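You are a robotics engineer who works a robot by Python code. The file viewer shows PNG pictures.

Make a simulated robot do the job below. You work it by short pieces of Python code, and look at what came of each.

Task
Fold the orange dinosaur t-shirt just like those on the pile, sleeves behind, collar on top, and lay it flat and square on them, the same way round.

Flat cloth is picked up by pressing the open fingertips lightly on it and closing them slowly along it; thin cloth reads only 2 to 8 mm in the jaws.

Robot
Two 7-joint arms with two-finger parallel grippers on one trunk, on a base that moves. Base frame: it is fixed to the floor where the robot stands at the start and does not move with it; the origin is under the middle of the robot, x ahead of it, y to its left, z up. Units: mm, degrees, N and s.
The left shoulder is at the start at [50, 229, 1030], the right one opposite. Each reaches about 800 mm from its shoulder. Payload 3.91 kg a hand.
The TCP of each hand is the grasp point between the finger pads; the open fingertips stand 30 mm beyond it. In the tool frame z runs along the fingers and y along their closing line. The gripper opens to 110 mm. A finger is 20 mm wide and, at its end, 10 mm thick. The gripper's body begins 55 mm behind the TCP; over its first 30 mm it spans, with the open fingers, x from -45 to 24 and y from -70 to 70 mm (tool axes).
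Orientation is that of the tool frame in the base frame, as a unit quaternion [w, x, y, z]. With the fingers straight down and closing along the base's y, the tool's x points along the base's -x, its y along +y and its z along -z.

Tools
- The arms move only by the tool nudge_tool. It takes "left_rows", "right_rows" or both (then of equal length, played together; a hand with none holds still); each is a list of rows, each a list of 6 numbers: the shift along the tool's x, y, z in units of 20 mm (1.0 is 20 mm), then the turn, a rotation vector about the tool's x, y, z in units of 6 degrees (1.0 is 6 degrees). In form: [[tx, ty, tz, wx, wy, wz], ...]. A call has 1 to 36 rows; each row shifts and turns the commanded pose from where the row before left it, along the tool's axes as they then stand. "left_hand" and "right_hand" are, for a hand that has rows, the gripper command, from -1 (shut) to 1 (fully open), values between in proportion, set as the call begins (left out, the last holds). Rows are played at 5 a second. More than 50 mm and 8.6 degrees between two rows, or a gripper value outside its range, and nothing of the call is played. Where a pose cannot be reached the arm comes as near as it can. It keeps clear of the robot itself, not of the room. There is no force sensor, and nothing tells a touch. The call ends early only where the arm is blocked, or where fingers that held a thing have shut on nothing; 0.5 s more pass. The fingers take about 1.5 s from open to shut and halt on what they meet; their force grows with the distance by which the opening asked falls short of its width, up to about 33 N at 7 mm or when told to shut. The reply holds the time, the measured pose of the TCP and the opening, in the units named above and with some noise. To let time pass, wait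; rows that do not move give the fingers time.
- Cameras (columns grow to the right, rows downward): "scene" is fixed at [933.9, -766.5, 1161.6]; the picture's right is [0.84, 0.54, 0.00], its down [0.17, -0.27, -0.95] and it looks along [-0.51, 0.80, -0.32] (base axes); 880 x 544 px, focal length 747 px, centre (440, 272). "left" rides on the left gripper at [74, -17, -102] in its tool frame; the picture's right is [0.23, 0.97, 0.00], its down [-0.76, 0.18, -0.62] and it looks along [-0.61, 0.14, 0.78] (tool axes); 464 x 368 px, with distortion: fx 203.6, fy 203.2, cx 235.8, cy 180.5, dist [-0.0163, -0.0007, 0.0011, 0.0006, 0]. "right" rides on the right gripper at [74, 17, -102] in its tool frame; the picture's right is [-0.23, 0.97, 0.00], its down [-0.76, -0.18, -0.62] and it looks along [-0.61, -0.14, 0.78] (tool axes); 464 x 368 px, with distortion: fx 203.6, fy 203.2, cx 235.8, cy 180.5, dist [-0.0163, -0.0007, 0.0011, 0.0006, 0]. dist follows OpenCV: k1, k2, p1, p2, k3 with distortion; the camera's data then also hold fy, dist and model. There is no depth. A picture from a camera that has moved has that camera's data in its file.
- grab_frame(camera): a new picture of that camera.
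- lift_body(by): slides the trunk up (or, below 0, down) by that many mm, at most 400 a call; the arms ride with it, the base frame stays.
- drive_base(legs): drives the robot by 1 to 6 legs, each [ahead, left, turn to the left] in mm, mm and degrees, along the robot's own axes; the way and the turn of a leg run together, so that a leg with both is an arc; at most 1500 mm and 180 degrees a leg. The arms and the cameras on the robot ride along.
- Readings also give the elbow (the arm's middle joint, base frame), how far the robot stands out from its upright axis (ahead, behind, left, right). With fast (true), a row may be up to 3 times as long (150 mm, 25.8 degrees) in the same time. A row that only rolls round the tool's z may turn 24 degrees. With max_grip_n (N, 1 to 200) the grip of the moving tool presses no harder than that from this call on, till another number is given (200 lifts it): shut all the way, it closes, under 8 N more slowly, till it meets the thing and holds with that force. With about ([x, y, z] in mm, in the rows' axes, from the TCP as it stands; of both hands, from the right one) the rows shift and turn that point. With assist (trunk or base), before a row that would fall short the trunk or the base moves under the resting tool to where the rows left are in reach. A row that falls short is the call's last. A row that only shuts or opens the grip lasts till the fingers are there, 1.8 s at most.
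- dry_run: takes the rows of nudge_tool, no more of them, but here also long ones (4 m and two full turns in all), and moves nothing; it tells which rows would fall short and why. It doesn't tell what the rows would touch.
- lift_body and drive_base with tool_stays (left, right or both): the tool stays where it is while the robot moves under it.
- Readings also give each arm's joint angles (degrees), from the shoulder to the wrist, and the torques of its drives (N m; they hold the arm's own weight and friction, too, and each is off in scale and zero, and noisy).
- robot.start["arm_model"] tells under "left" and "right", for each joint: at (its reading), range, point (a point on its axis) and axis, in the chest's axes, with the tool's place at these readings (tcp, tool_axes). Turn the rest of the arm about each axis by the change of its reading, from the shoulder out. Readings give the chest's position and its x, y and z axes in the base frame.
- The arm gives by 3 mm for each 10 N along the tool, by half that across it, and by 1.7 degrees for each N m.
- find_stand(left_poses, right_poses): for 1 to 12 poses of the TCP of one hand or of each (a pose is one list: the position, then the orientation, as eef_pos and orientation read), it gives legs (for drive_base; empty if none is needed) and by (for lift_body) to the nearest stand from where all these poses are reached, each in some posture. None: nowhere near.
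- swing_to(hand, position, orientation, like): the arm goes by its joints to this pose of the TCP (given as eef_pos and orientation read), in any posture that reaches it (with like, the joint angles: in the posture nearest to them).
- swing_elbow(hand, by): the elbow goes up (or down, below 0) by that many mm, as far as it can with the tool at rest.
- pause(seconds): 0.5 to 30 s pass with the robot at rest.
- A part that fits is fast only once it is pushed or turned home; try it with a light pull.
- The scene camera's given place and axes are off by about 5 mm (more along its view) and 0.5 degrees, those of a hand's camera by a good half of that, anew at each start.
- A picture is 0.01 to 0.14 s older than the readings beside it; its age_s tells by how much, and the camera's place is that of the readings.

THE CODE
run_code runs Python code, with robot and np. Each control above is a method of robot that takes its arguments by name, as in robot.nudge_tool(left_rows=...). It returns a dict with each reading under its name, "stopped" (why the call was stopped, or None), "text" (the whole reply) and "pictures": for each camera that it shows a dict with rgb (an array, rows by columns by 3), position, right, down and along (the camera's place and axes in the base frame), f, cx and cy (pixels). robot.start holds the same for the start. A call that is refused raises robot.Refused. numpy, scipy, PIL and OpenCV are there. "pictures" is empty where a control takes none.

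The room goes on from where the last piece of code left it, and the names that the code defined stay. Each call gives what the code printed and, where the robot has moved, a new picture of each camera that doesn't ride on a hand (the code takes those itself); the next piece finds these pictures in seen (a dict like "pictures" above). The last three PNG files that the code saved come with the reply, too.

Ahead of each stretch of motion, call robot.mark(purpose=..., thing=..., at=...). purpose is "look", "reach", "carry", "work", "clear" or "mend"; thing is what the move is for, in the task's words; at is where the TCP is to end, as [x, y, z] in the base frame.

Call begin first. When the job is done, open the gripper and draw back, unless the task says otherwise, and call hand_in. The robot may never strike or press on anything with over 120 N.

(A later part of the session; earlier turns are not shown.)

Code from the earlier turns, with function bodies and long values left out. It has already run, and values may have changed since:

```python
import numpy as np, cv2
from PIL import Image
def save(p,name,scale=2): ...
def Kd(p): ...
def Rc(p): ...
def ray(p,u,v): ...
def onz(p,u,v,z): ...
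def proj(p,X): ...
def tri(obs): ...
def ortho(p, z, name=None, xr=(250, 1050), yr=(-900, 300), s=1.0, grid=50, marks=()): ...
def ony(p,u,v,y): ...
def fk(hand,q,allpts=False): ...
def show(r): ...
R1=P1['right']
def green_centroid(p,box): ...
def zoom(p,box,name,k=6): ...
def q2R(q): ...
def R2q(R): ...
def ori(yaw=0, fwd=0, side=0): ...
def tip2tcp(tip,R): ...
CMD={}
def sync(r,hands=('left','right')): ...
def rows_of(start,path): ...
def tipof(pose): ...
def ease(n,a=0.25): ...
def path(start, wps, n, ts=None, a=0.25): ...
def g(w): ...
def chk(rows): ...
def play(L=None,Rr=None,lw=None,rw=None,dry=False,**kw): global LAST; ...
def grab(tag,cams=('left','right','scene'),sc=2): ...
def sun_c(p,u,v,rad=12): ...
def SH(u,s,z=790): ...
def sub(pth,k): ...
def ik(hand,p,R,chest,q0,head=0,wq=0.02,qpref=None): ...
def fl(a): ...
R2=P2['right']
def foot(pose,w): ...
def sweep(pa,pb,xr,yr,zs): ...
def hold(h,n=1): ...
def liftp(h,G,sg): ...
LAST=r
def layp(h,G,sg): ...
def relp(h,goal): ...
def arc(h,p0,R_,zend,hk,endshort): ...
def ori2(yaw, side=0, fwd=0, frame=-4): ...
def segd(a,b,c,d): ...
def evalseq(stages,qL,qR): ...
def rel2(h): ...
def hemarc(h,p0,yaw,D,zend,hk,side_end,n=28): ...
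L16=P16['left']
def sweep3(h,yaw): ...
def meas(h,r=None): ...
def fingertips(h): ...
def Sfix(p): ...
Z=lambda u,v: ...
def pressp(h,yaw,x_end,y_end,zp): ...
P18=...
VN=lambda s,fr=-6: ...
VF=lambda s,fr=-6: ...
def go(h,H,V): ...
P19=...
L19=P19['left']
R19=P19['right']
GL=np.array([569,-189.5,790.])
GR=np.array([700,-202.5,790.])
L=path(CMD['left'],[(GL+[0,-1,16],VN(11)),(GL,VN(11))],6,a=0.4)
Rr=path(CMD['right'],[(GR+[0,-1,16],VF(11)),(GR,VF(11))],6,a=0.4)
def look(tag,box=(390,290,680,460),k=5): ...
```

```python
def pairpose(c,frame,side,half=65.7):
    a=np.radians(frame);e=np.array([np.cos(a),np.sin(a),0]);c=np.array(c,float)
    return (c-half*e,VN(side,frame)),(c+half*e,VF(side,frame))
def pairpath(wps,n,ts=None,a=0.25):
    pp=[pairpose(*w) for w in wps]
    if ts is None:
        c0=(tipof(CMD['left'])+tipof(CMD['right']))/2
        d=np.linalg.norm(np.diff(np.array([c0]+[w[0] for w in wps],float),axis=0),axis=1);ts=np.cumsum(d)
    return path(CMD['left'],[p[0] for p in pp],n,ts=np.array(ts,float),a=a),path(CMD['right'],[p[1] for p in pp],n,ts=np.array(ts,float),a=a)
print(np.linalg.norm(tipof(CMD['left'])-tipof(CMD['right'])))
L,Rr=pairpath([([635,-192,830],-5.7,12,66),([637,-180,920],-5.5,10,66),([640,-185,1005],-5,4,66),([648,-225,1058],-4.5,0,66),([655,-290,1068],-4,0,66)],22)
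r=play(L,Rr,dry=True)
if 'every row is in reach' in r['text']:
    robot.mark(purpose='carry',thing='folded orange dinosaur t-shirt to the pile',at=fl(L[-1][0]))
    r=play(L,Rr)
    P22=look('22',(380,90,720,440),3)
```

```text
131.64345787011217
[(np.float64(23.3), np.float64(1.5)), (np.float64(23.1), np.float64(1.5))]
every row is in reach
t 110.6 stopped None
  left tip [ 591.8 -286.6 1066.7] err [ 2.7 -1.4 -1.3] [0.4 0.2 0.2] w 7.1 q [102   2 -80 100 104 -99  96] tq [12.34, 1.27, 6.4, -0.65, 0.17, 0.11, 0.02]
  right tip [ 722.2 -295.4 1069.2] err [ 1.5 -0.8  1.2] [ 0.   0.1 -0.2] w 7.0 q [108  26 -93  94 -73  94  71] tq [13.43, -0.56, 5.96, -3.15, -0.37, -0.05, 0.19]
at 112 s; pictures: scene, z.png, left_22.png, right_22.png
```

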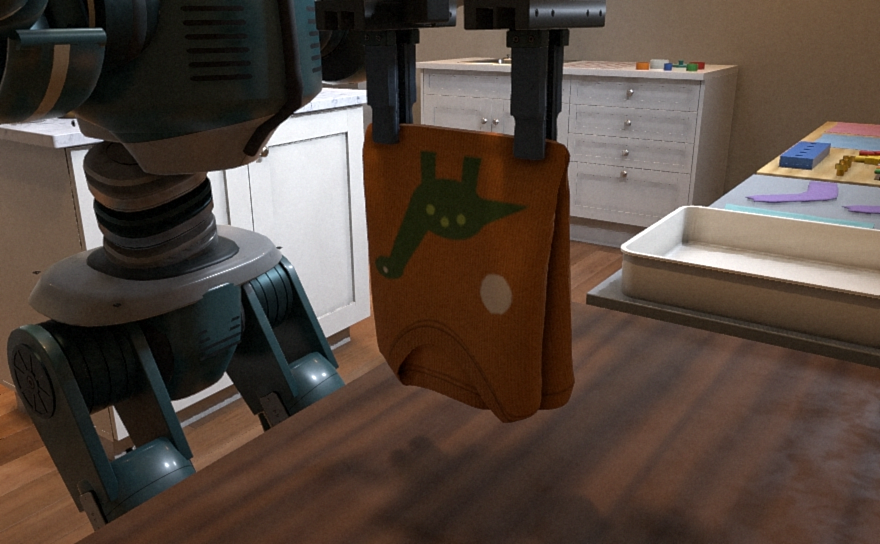

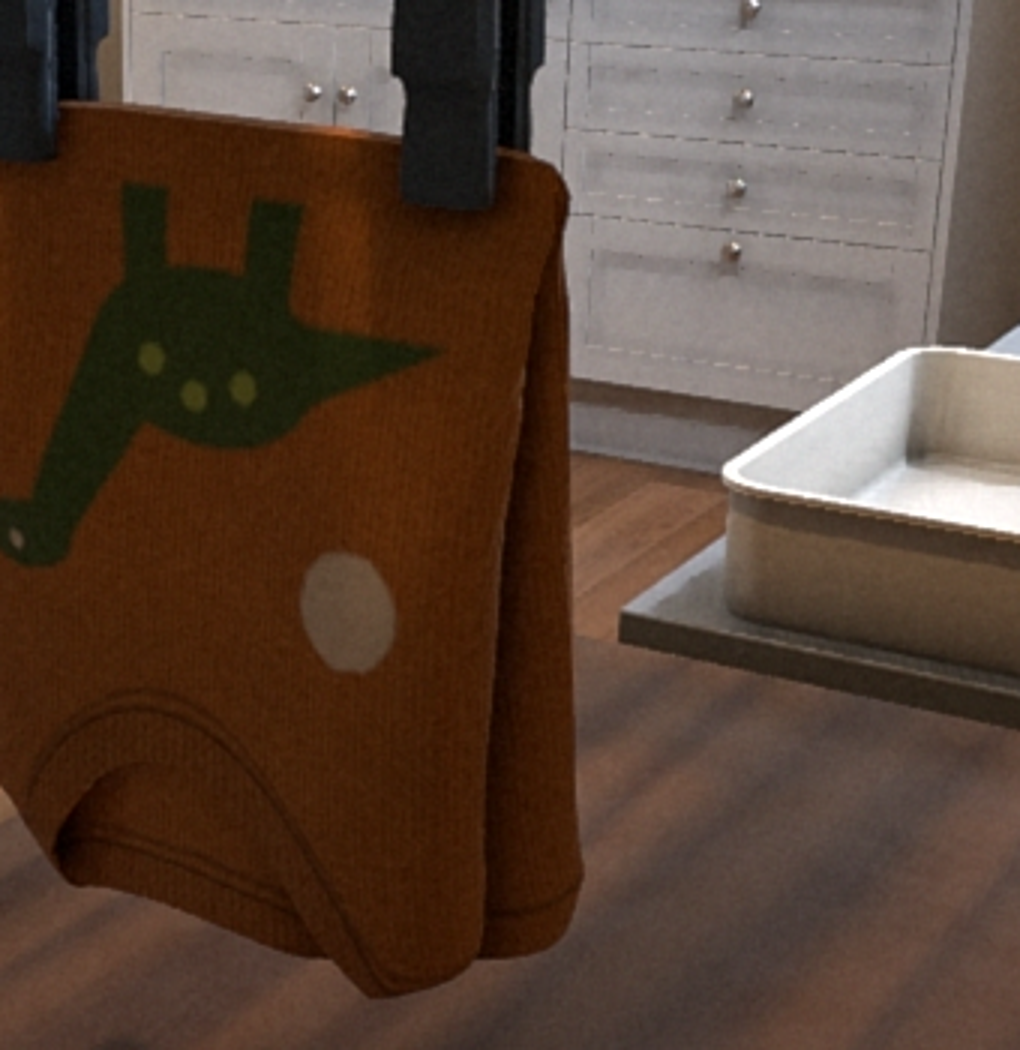

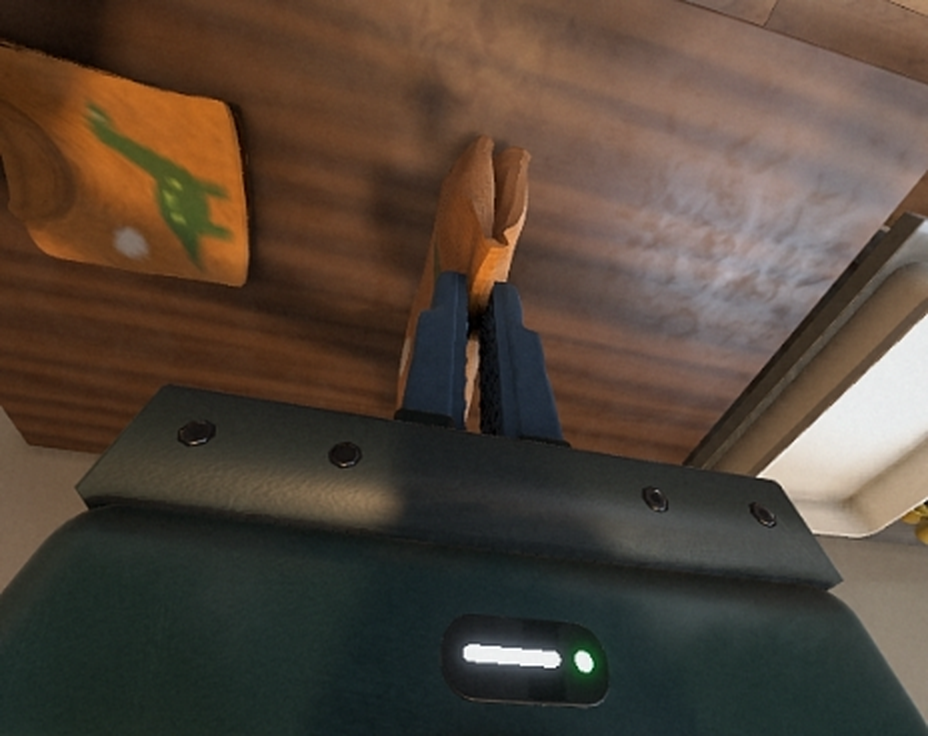

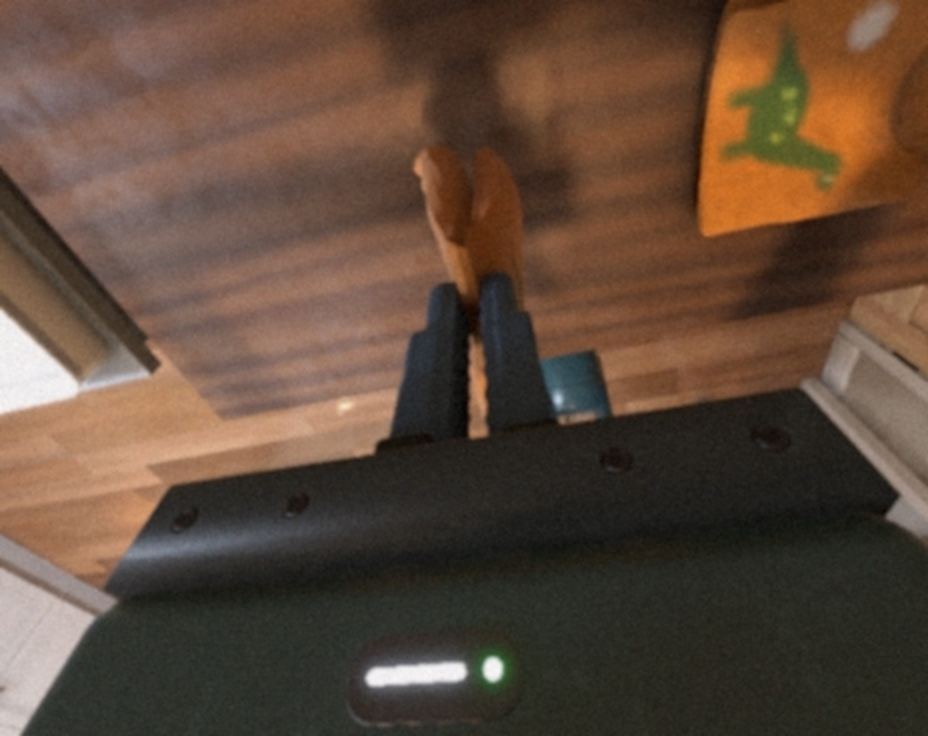

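```python
S22=Sfix(P22['scene']);L22=P22['left'];R22=P22['right']
def onplane(p,u,v,P0,nrm):
    r_=ray(p,u,v);o=np.array(p['position'],float);return o+r_*((P0-o)@nrm)/(r_@nrm)
nrm=np.array([np.sin(np.radians(4)),np.cos(np.radians(4)),0])
for nm,u,v,dy in [('ltip',386,144,-9),('rtip',529,159,-9),('top near',368,126,0),('top far',568,150,0),('collar near',404,384,-12),('collar far',506,422,-12),('hem far',565,405,15),('side near',371,290,-10),('side far',543,330,-10),('sun',496,294,-18),('eye',385,269,-18),('foot',428,152,-8)]:
    print(nm,onplane(S22,u,v,np.array([657,-291+dy,0.]),nrm).round())
print('pile sun',tri([(L22,130/2,242/2),(R22,871/2,27/2),(R1,435/2,311/2),(R2,503/2,369/2)]))
print('pile foot',tri([(L22,231/2,235/2),(R22,728/2,101/2),(R1,521/2,272/2),(R2,445/2,273/2)]))
print('pile eye',tri([(L22,91/2,108/2),(R22,824/2,184/2),(R1,404/2,204/2)]))
ortho(L22,822,'o_left.png',xr=(540,800),yr=(-740,-440),s=3)
ortho(R1,822,'o_right.png',xr=(540,800),yr=(-740,-440),s=3)
```

```text
ltip [ 593. -295. 1064.]
rtip [ 719. -304. 1067.]
top near [ 567. -285. 1075.]
top far [ 744. -297. 1074.]
collar near [ 609. -300.  863.]
collar far [ 710. -307.  861.]
hem far [ 747. -282.  876.]
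side near [ 574. -295.  939.]
side far [ 737. -307.  945.]
sun [ 701. -312.  967.]
eye [ 596. -305.  965.]
foot [ 632. -297. 1062.]
pile sun (array([ 719.5148974 , -595.33763401,  828.08103392]), [2.4, 2.0, 1.7, 2.6])
pile foot (array([ 698.90269634, -500.58784589,  824.15672948]), [1.9, 1.7, 1.5, 2.7])
pile eye (array([ 606.25856615, -588.41615049,  827.19987986]), [2.4, 1.5, 2.6])
at 112 s; pictures: o_left.png, o_right.png
```

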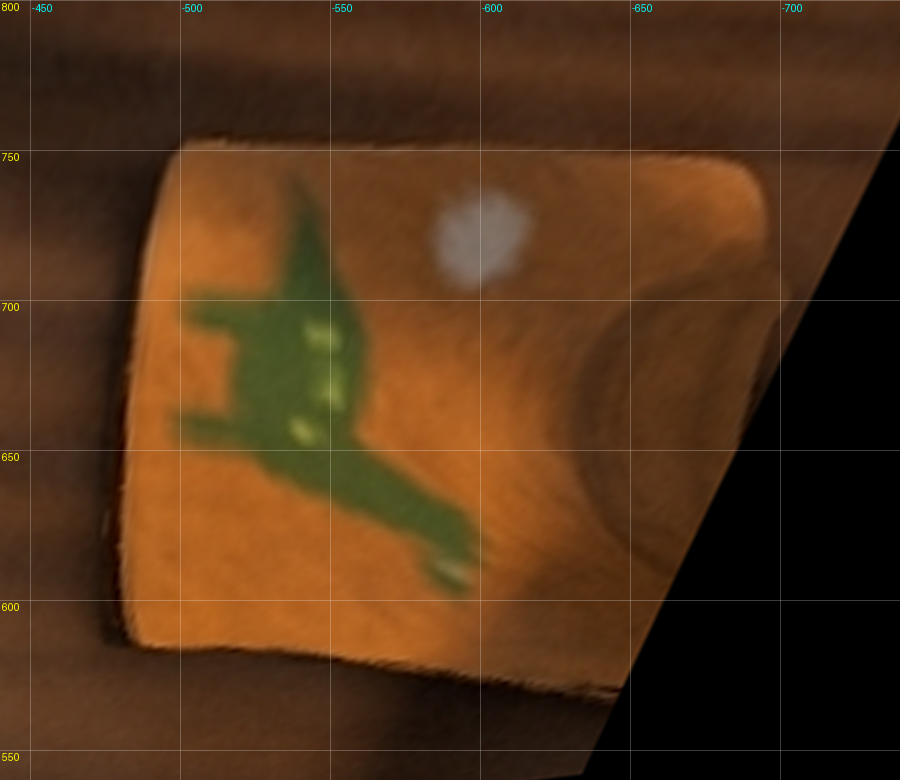

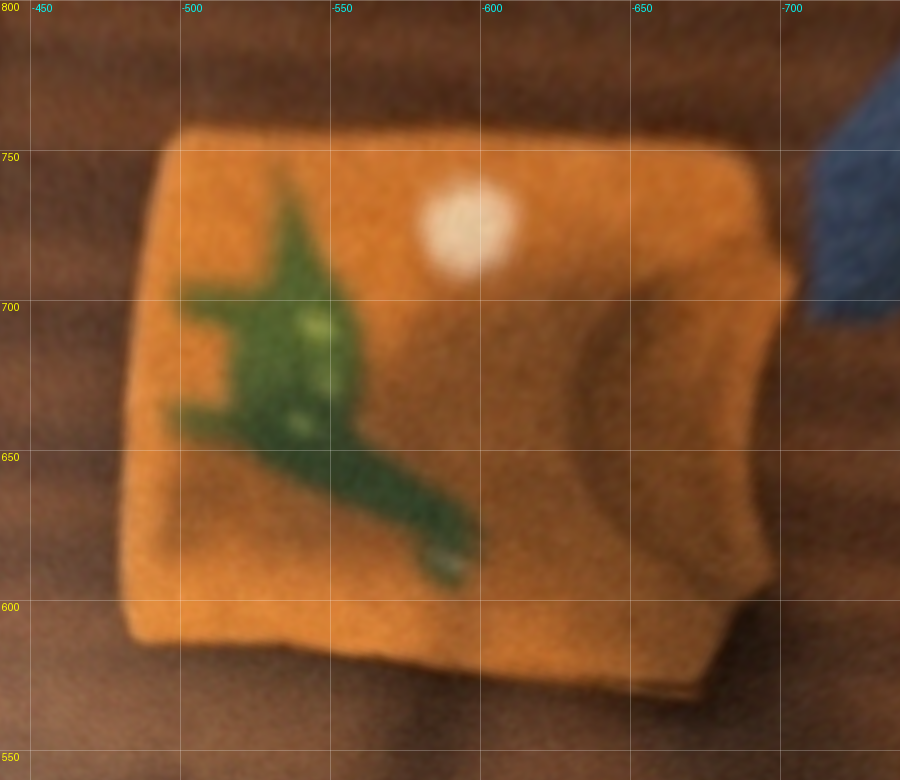

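```python
robot.mark(purpose='carry',thing='folded orange dinosaur t-shirt to the pile',at=[657,-590,1098])
b0=np.array(LAST['robot x, y, heading']);m0={h:meas(h) for h in CMD}
r=robot.drive_base(legs=[[-4,-298,0]]);show(r);LAST=r
# carry the commanded poses along with the base
for h in CMD:
    m1=meas(h);dR=m1[1]@m0[h][1].T
    CMD[h]=(m1[0]+(CMD[h][0]-m0[h][0]),dR@CMD[h][1])
print({h:tipof(CMD[h]).round(1) for h in CMD})
P23=grab('23',('left','right'))
ortho(P23['left'],822,'o_left.png',xr=(540,800),yr=(-740,-440),s=3)
```

```text
t 115.2 stopped None
left [ 584.4 -587.4 1096.7] [-0.002  0.036  0.999  0.003] w 7.1 q [102.   2. -80. 100. 104. -99.  96.] elb [ 617. -293. 1238.]
right [ 715.6 -596.5 1099.4] [-0.001  0.999 -0.04  -0.001] w 7.0 q [108.  26. -93.  93. -73.  94.  71.] elb [ 581. -864. 1260.]
base [260.7, -511.8, -0.7] chest [261.5, -512.3, 1170.5] out [550.0, 300.0, 300.0, 400.0]
{'left': array([ 581.7, -586. , 1068. ]), 'right': array([ 714.1, -595.6, 1068.2])}
at 116 s; pictures: scene, left_23.png, right_23.png, o_left.png
```

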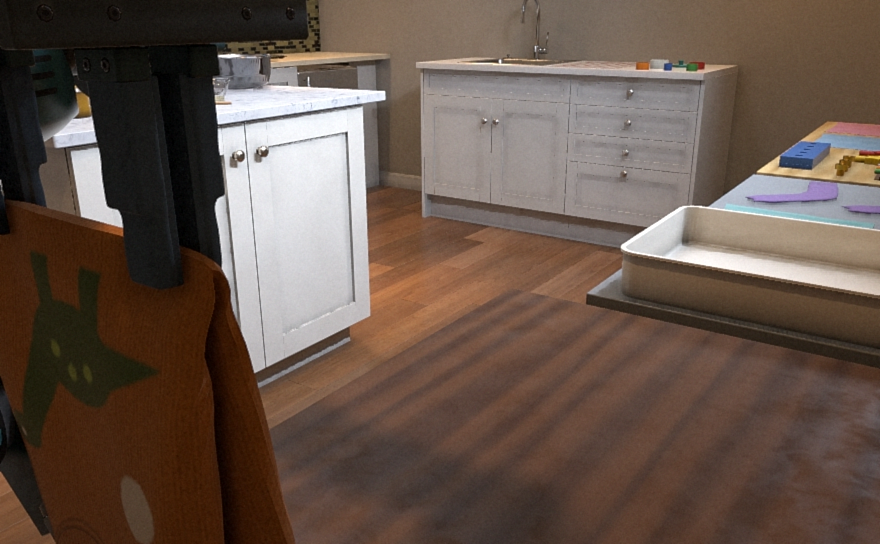

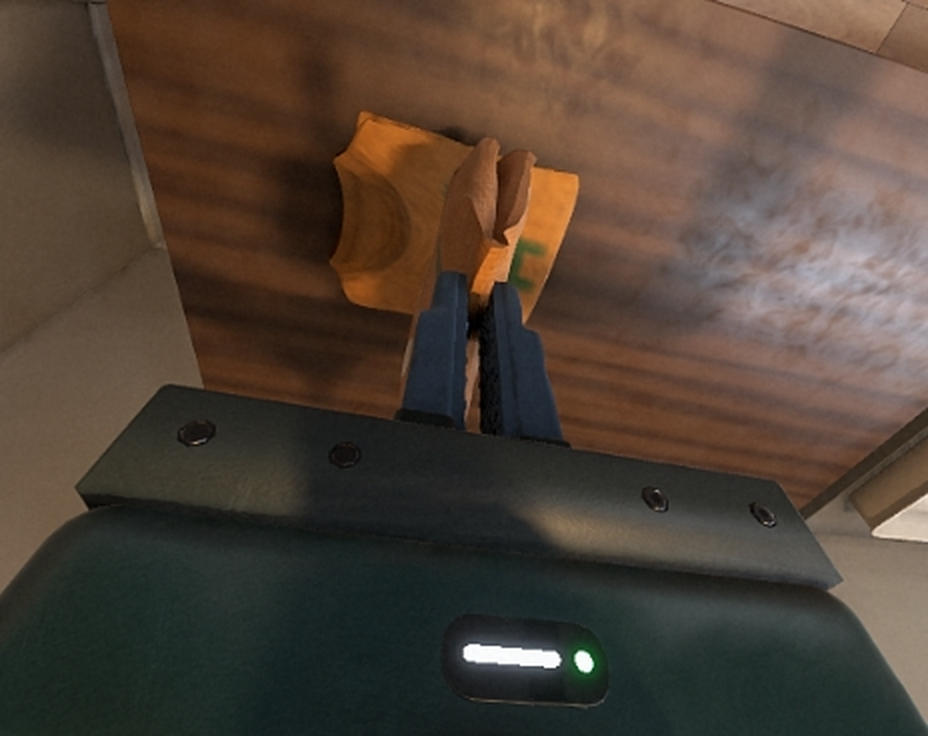

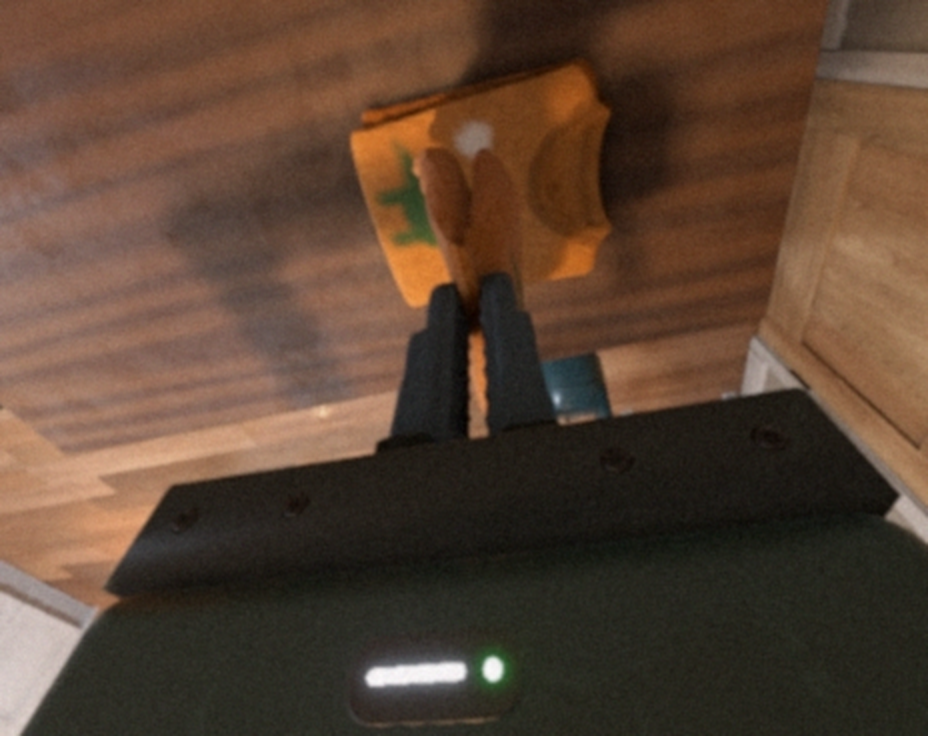

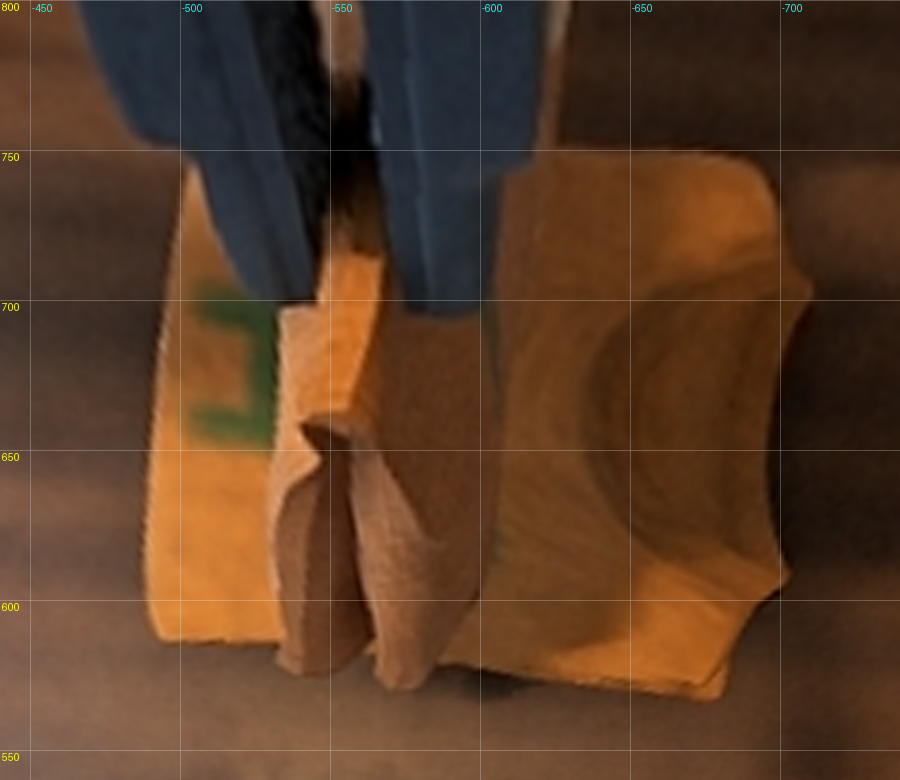

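```python
L23=P23['left'];R23=P23['right']
for nm,a,b in [('near collar tip',(334,161),(611,229)),('far collar tip',(330,262),(610,111)),('near fold corner',(579,175),(412,305)),('near shoulder',(360,113),(590,273)),('foot near',(543,249),(393,241)),('foot far',(533,283),(379,199))]:
    X,e=tri([(L23,a[0]/2-.25,a[1]/2-.25),(R23,b[0]/2-.25,b[1]/2-.25)]);print(nm,X.round(1),e)
ortho(R23,822,'o_right.png',xr=(540,800),yr=(-740,-440),s=3)
a4=np.radians(3.5);e4=np.array([np.sin(a4),np.cos(a4),0])
END=np.array([669,-498,0.])
def W(d,z): return END-d*e4+[0,0,z]
wps=[(W(150,1063),-4,-4,66),(W(203,1045),-4,-9,66),(W(209,1022),-4,-12,66),(W(180,996),-4,-15,66),(W(105,935),-4,-23,66),(W(40,872),-4,-31,66),(W(10,846),-4,-34,66),(W(0,840),-4,-35,66)]
L,Rr=pairpath(wps,34,ts=[55,110,150,200,300,390,432,450],a=0.15)
rel=[(W(-25,850),-4,-33,66),(W(-35,880),-4,-28,66)]
pp=[pairpose(*w) for w in rel]
r=play(L+[(tip2tcp(*p[0]),p[0][1]) for p in pp],Rr+[(tip2tcp(*p[1]),p[1][1]) for p in pp],dry=True)
```

```text
near collar tip [ 609.3 -703.4  817.7] [0.3, 0.3]
far collar tip [ 708.3 -713.9  812. ] [0.8, 0.8]
near fold corner [ 588.2 -489.   815.3] [1.0, 1.0]
near shoulder [ 569.3 -679.2  819.1] [1.2, 1.2]
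foot near [ 660.9 -500.8  814.4] [2.4, 2.4]
foot far [ 700.9 -502.   809.6] [0.5, 0.5]
[(np.float64(32.3), np.float64(5.0)), (np.float64(32.3), np.float64(5.0))]
every row is in reach
at 116 s; pictures: scene, o_right.png
```

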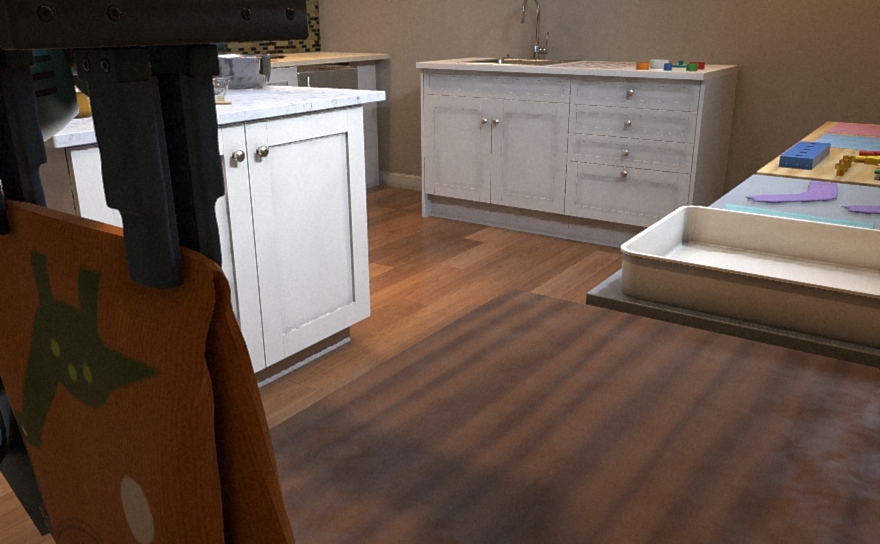

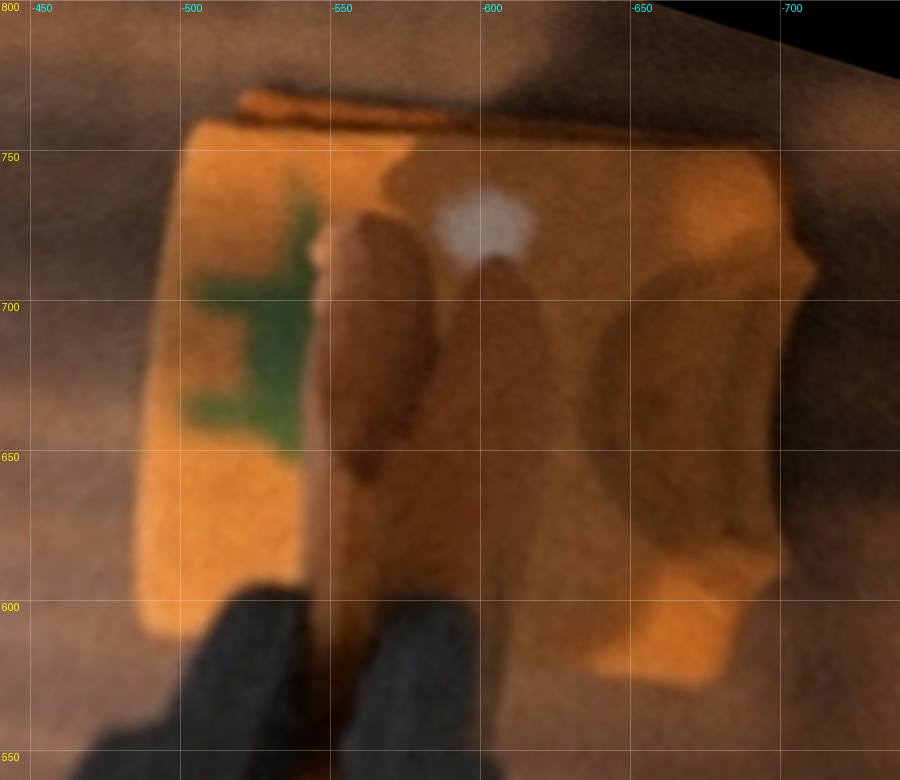

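```python
a4=np.radians(4);e4=np.array([np.sin(a4),np.cos(a4),0])
END=np.array([669,-500,0.]);fr=-4.5
wps=[(W(150,1061),fr,-4,66),(W(203,1040),fr,-9,66),(W(208,1016),fr,-12,66),(W(180,990),fr,-15,66),(W(105,929),fr,-23,66),(W(40,866),fr,-31,66),(W(10,840),fr,-34,66),(W(0,834),fr,-35,66)]
L,Rr=pairpath(wps,36,ts=[55,110,150,200,300,390,432,450],a=0.15)
r=play(L,Rr,dry=True)
if 'every row is in reach' in r['text']:
    robot.mark(purpose='carry',thing='folded orange dinosaur t-shirt: lay it on the pile',at=fl((L[-1][0]+Rr[-1][0])/2))
    r=play(L,Rr)
    P24=grab('24',('left','right'))
```

```text
[(np.float64(17.6), np.float64(1.3)), (np.float64(17.6), np.float64(1.3))]
every row is in reach
t 123.7 stopped None
  left tip [ 605.4 -496.2  834.4] err [ 2.1 -1.4  0.4] [ 0.1 -0.   0.3] w 7.1 q [ 66  43 -94 118  78 -48  67] tq [8.97, 2.24, 3.61, 2.49, 0.18, -0.38, -0.05]
  right tip [ 735.6 -507.2  835.6] err [ 0.8 -2.   1.5] [-0.2 -0.4 -0.3] w 7.0 q [  81  -21 -116   40  -92  101   66] tq [12.92, -2.45, 3.1, -2.38, -0.55, -0.19, 0.13]
at 125 s; pictures: scene, left_24.png, right_24.png
```

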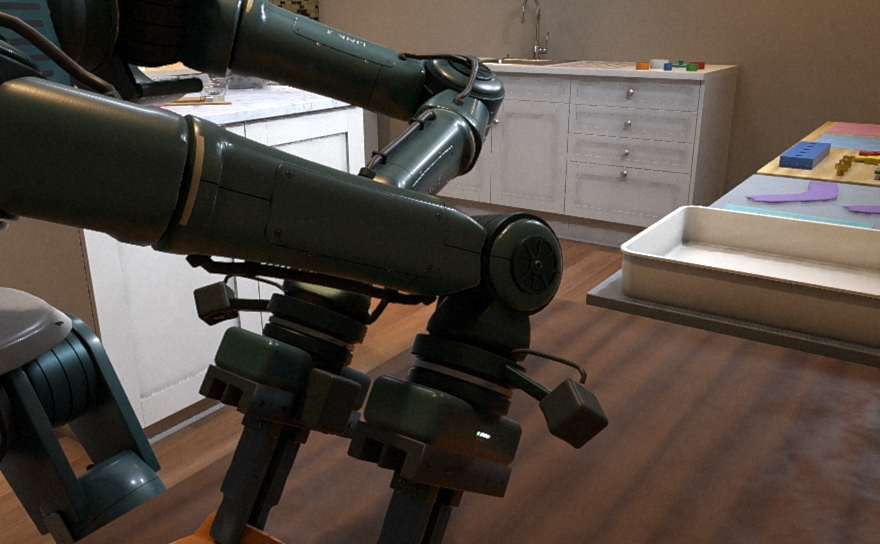

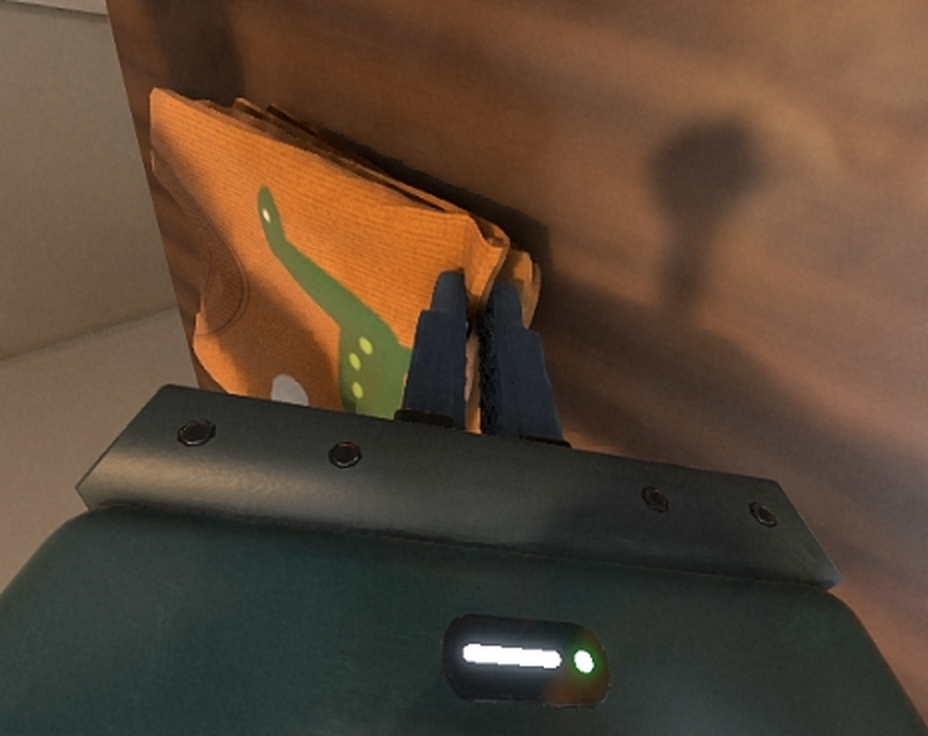

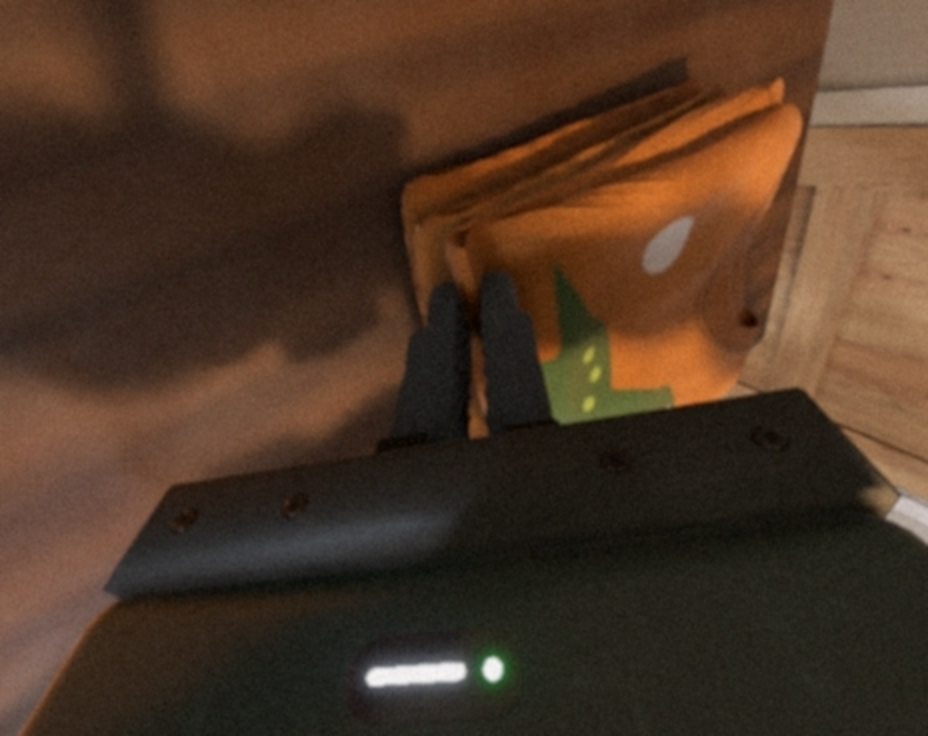

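```python
L24=P24['left'];R24=P24['right']
print(L24['position'],R24['position'])
pile=[(609,-703),(708,-714),(588,-489),(569,-679),(758,-505),(750,-692),(660,-490)]
print('eye',tri([(L24,266/2-.25,214/2-.25),(R24,670/2,404/2)]))
for nm,a,b in [('spot1',(365,345),(589,404)),('spot2',(355,359),(595,374)),('spot3',(357,390),(589,355))]:
    print(nm,tri([(L24,a[0]/2-.25,a[1]/2-.25),(R24,b[0]/2-.25,b[1]/2-.25)]))
ortho(L24,835,'o_left.png',xr=(520,800),yr=(-760,-440),s=3,marks=pile)
ortho(R24,835,'o_right.png',xr=(520,800),yr=(-760,-440),s=3,marks=pile)
a=np.array(L24['rgb']).astype(float);b=np.array(R24['rgb']).astype(float)
A=Image.fromarray(np.uint8(255*(a[30:200,60:290]/255)**0.65)).resize((1150,850),Image.BICUBIC);B=Image.fromarray(np.uint8(255*(b[20:190,185:415]/255)**0.65)).resize((1150,850),Image.BICUBIC)
C=Image.new('RGB',(1150,1700));C.paste(A,(0,0));C.paste(B,(0,850));C.save('z.png')
```

```text
[ 537.4 -429.   952.7] [ 812.9 -451.3  954.2]
eye (array([ 603.37534122, -598.31796232,  851.70100269]), [2.8, 2.8])
spot1 (array([ 647.62923342, -543.57006185,  843.8782001 ]), [2.0, 2.0])
spot2 (array([ 661.47820962, -552.26267019,  841.96852534]), [2.1, 2.1])
spot3 (array([ 678.27144425, -548.75049746,  843.76837084]), [2.1, 2.1])
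at 125 s; pictures: o_left.png, o_right.png, z.png
```

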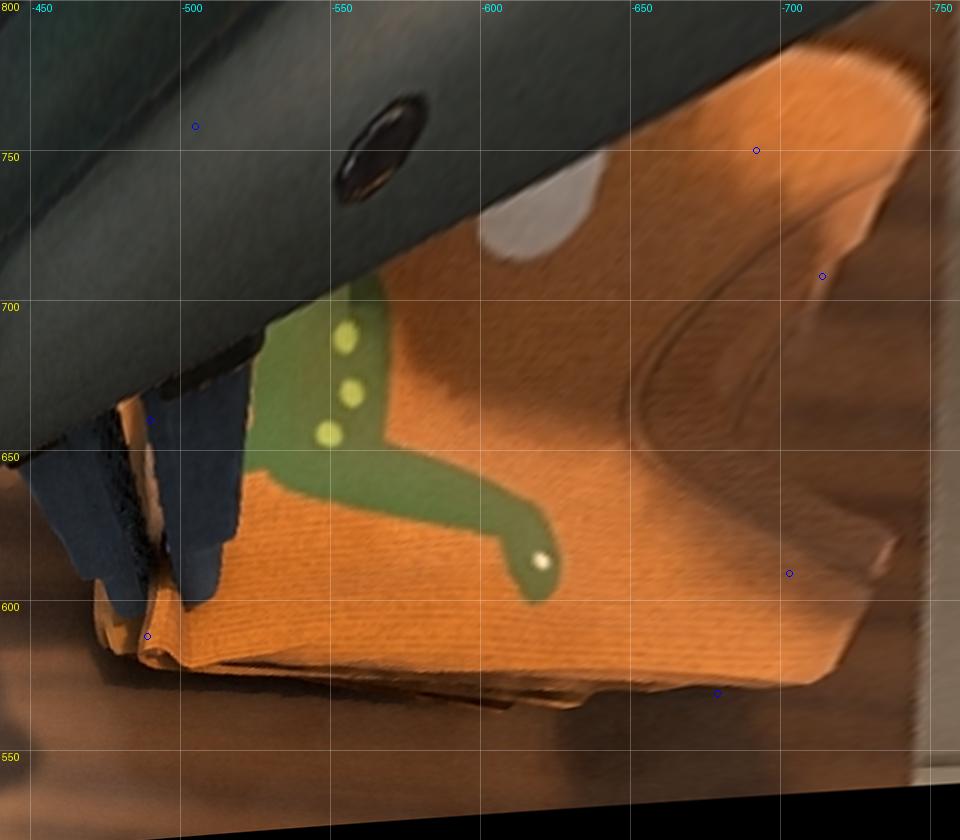

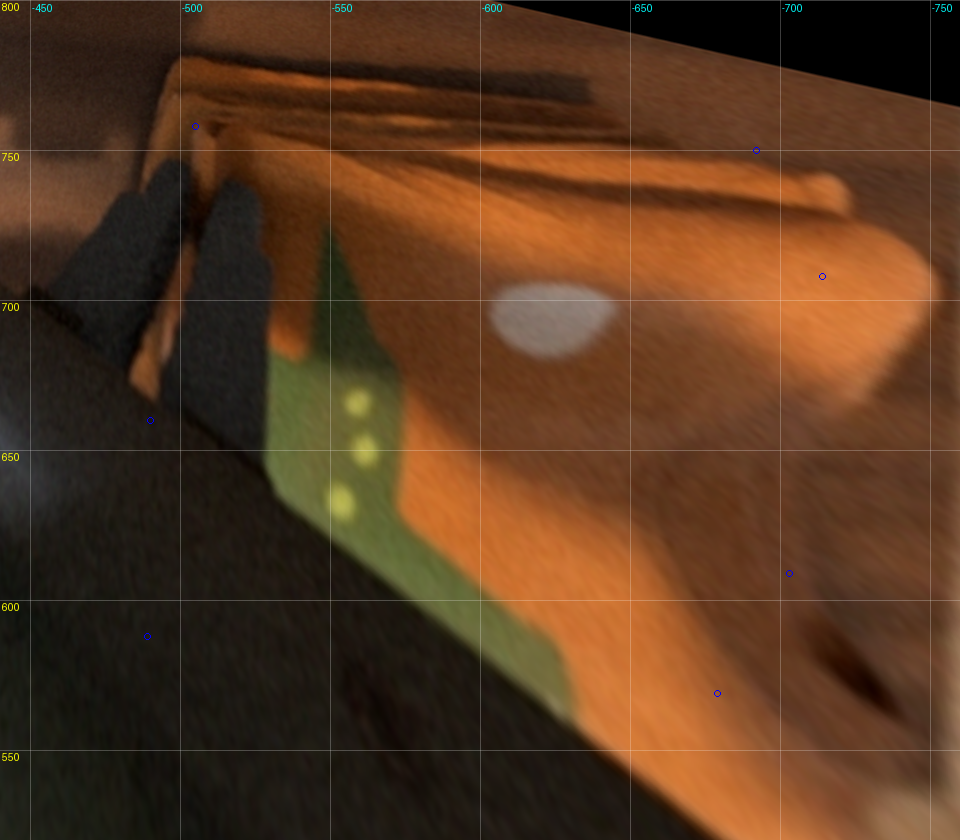

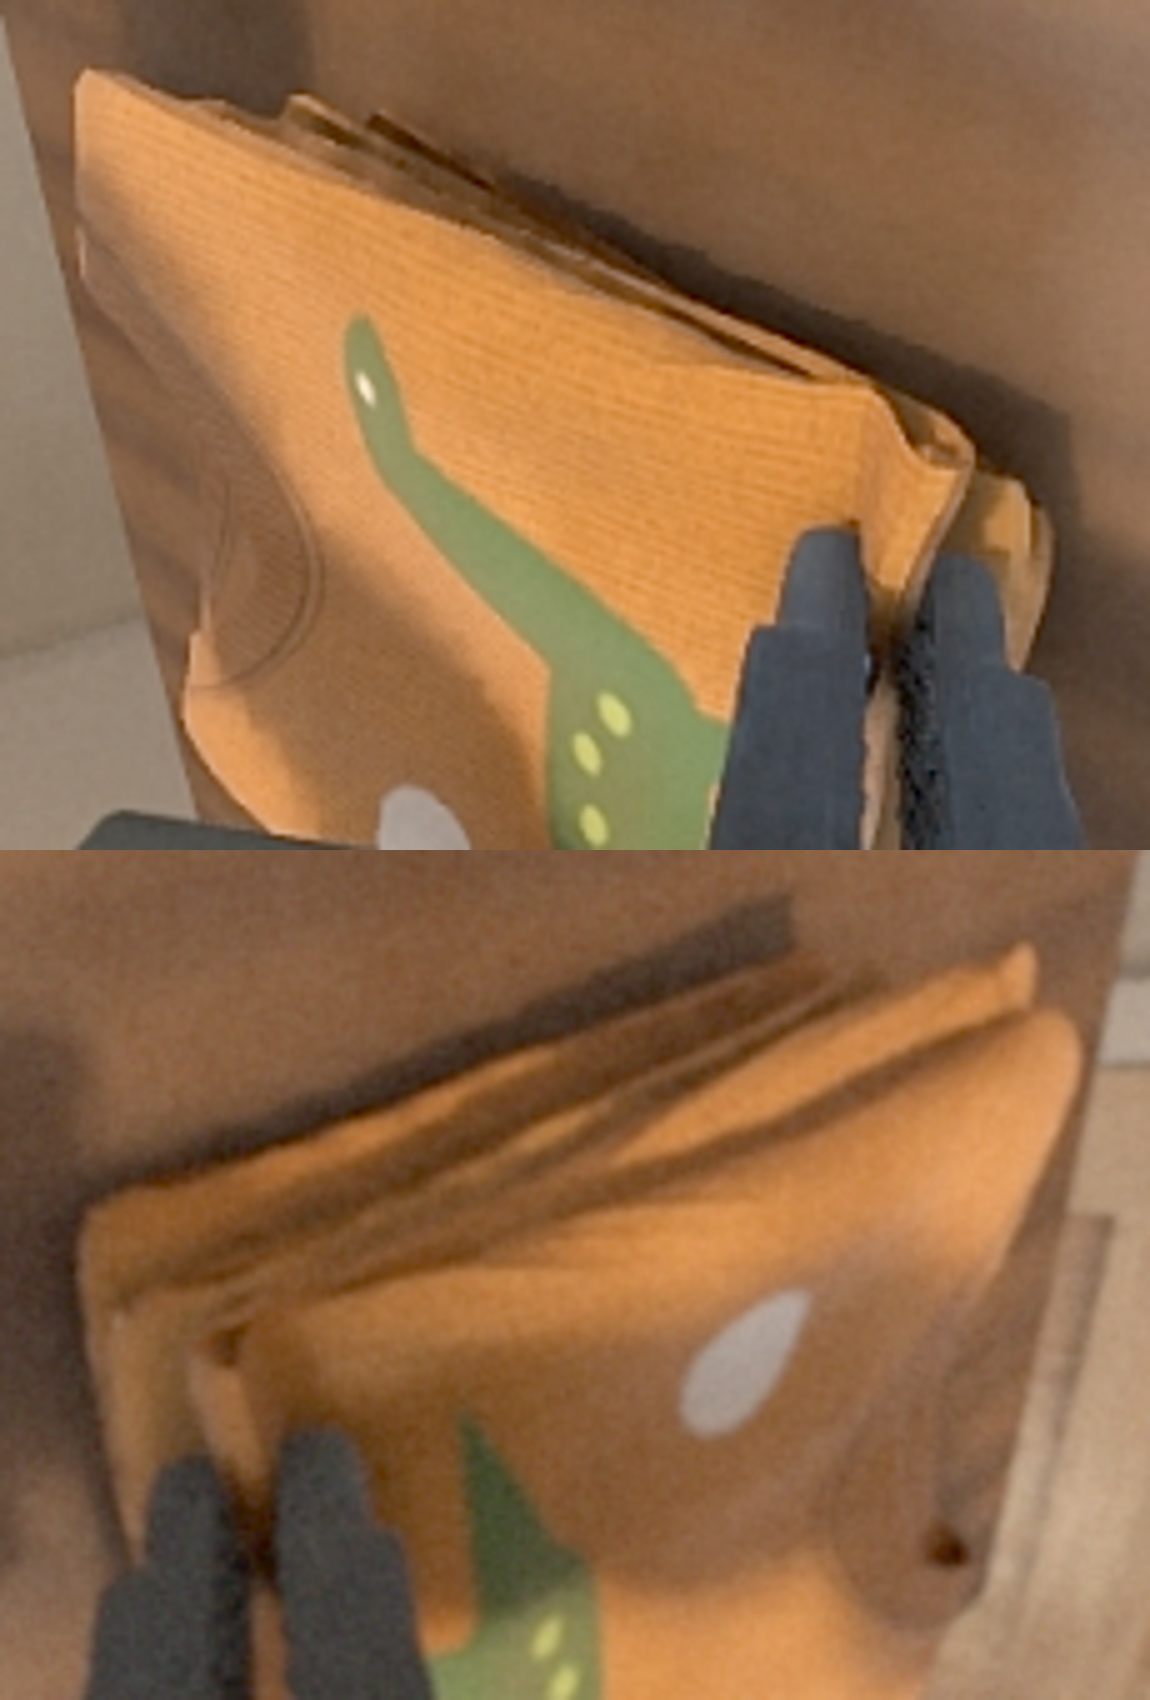

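```python
wps=[(W(-3,836),fr,-35,66),(W(-13,847),fr,-34,66),(W(-20,872),fr,-28,66),(W(5,905),fr,-14,66),(W(50,915),fr,0,66)]
L,Rr=pairpath(wps,16,ts=[.2,.38,.55,.78,1],a=0.15)
r=play(L,Rr,dry=True)
if 'every row is in reach' in r['text']:
    robot.mark(purpose='clear',thing='folded orange dinosaur t-shirt on the pile',at=fl((L[-1][0]+Rr[-1][0])/2))
    r=play(L,Rr,lw=30,rw=30)
    P25=grab('25',('left','right'))
```

```text
[(np.float64(17.7), np.float64(4.6)), (np.float64(17.7), np.float64(4.6))]
every row is in reach
t 129.0 stopped None
  left tip [ 601.9 -545.5  914. ] err [ 2.3 -0.8 -1. ] [0.  0.2 0.5] w 30.3 q [ 89  11 -95 108  87 -85  94] tq [12.97, 0.0, 6.58, 0.1, -0.04, -0.01, 0.03]
  right tip [ 732.3 -556.6  916. ] err [ 0.9 -1.4  1. ] [-0.1 -0.1 -0.2] w 29.9 q [ 92  19 -98  89 -88  82  74] tq [13.89, -0.49, 6.34, -1.24, -0.05, 0.1, 0.12]
at 129 s; pictures: scene, left_25.png, right_25.png
```

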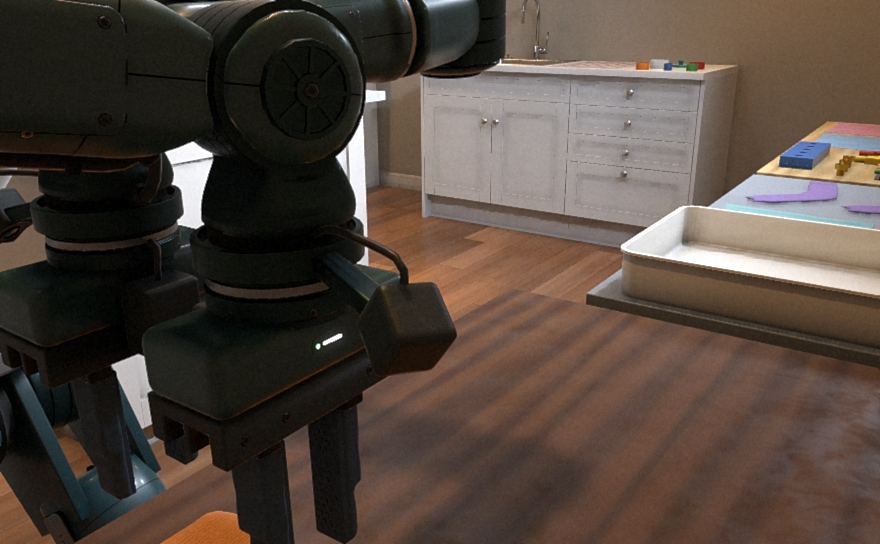

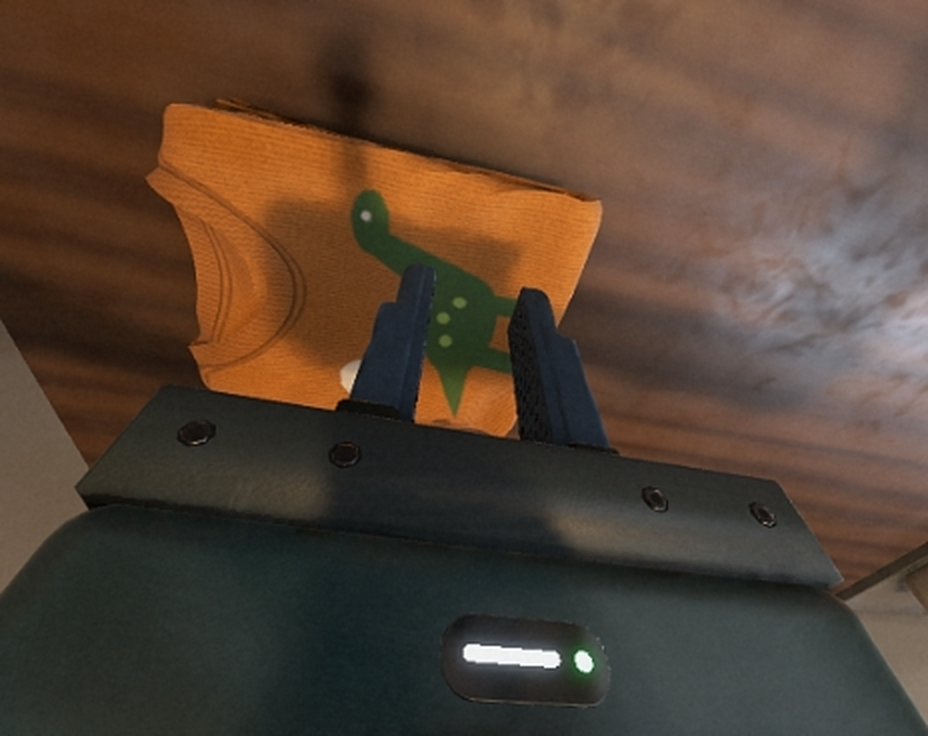

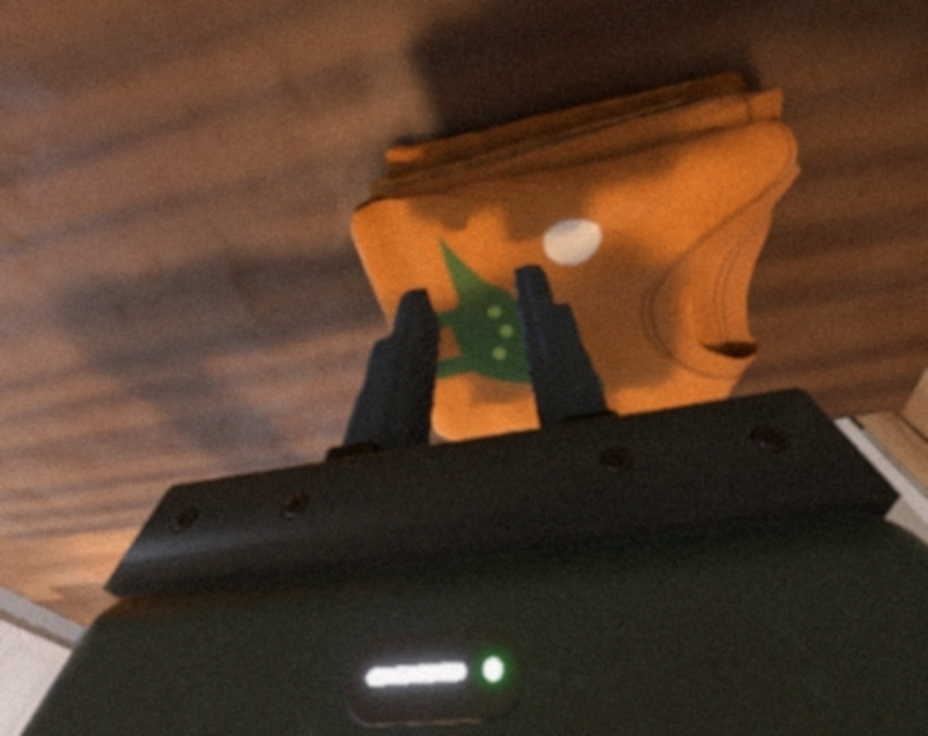

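```python
L25=P25['left'];R25=P25['right']
def T2(pa,a,pb,b): 
    X,e=tri([(pa,a[0]/2-.25,a[1]/2-.25),(pb,b[0]/2-.25,b[1]/2-.25)]);return X.round(1),e
for nm,a,b in [('spot1',(459,302),(499,353)),('spot2',(443,318),(506,331)),('spot3',(446,341),(494,312)),('tail',(455,416),(441,239)),('near collar tip',(146,179),(757,349)),('far collar tip',(189,347),(800,168)),('near fold corner',(601,204),(441,440)),('far fold corner',(505,436),(353,212)),('neck front',(305,287),(642,310))]:
    print(nm,*T2(L25,a,R25,b))
print('eye LL',*T2(L25,(366,215),L24,(266,214)))
print('near shoulder LL',*T2(L25,(166,105),L24,(154,88)))
print('sun RR',*T2(R25,(572,241),R24,(668,246)))
print('hem far corner RR',*T2(R25,(780,89),R24,(780,78)))
print('far shoulder RR',*T2(R25,(790,128),R24,(797,108)))
ortho(L25,843,'o_left.png',xr=(520,800),yr=(-760,-440),s=3,marks=pile)
ortho(R25,843,'o_right.png',xr=(520,800),yr=(-760,-440),s=3,marks=pile)
def duo(La,Rb,ba,bb,k=4,gam=0.65):
    ims=[]
    for p,(u0,v0,u1,v1) in [(La,ba),(Rb,bb)]:
        a=np.array(p['rgb']).astype(float)[v0:v1,u0:u1]
        ims.append(Image.fromarray(np.uint8(255*(a/255)**gam)).resize(((u1-u0)*k,(v1-v0)*k),Image.BICUBIC))
    C=Image.new('RGB',(max(i.width for i in ims),sum(i.height for i in ims)));C.paste(ims[0],(0,0));C.paste(ims[1],(0,ims[0].height));C.save('z.png')
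duo(L25,R25,(60,35,320,225),(160,25,420,225))
```

```text
spot1 [ 647.2 -547.   840.3] [1.3, 1.3]
spot2 [ 661.  -555.2  838.1] [1.6, 1.6]
spot3 [ 677.  -551.6  838.8] [1.9, 1.9]
tail [ 732.6 -538.6  848.2] [2.3, 2.3]
near collar tip [ 602.7 -704.2  842.8] [1.4, 1.4]
far collar tip [ 710.1 -715.3  837.1] [2.2, 2.2]
near fold corner [ 580.8 -484.1  841.3] [0.3, 0.3]
far fold corner [ 756.5 -498.3  839.2] [3.1, 3.1]
neck front [ 652.2 -635.9  839.5] [2.3, 2.3]
eye LL [ 602.7 -597.1  849. ] [0.9, 0.9]
near shoulder LL [ 568.7 -681.7  846.9] [0.4, 0.4]
sun RR [ 709.7 -603.5  849. ] [1.7, 1.7]
hem far corner RR [ 747.4 -701.   842.1] [1.6, 1.6]
far shoulder RR [ 733.4 -701.5  851.5] [1.4, 1.4]
at 129 s; pictures: o_left.png, o_right.png, z.png
```

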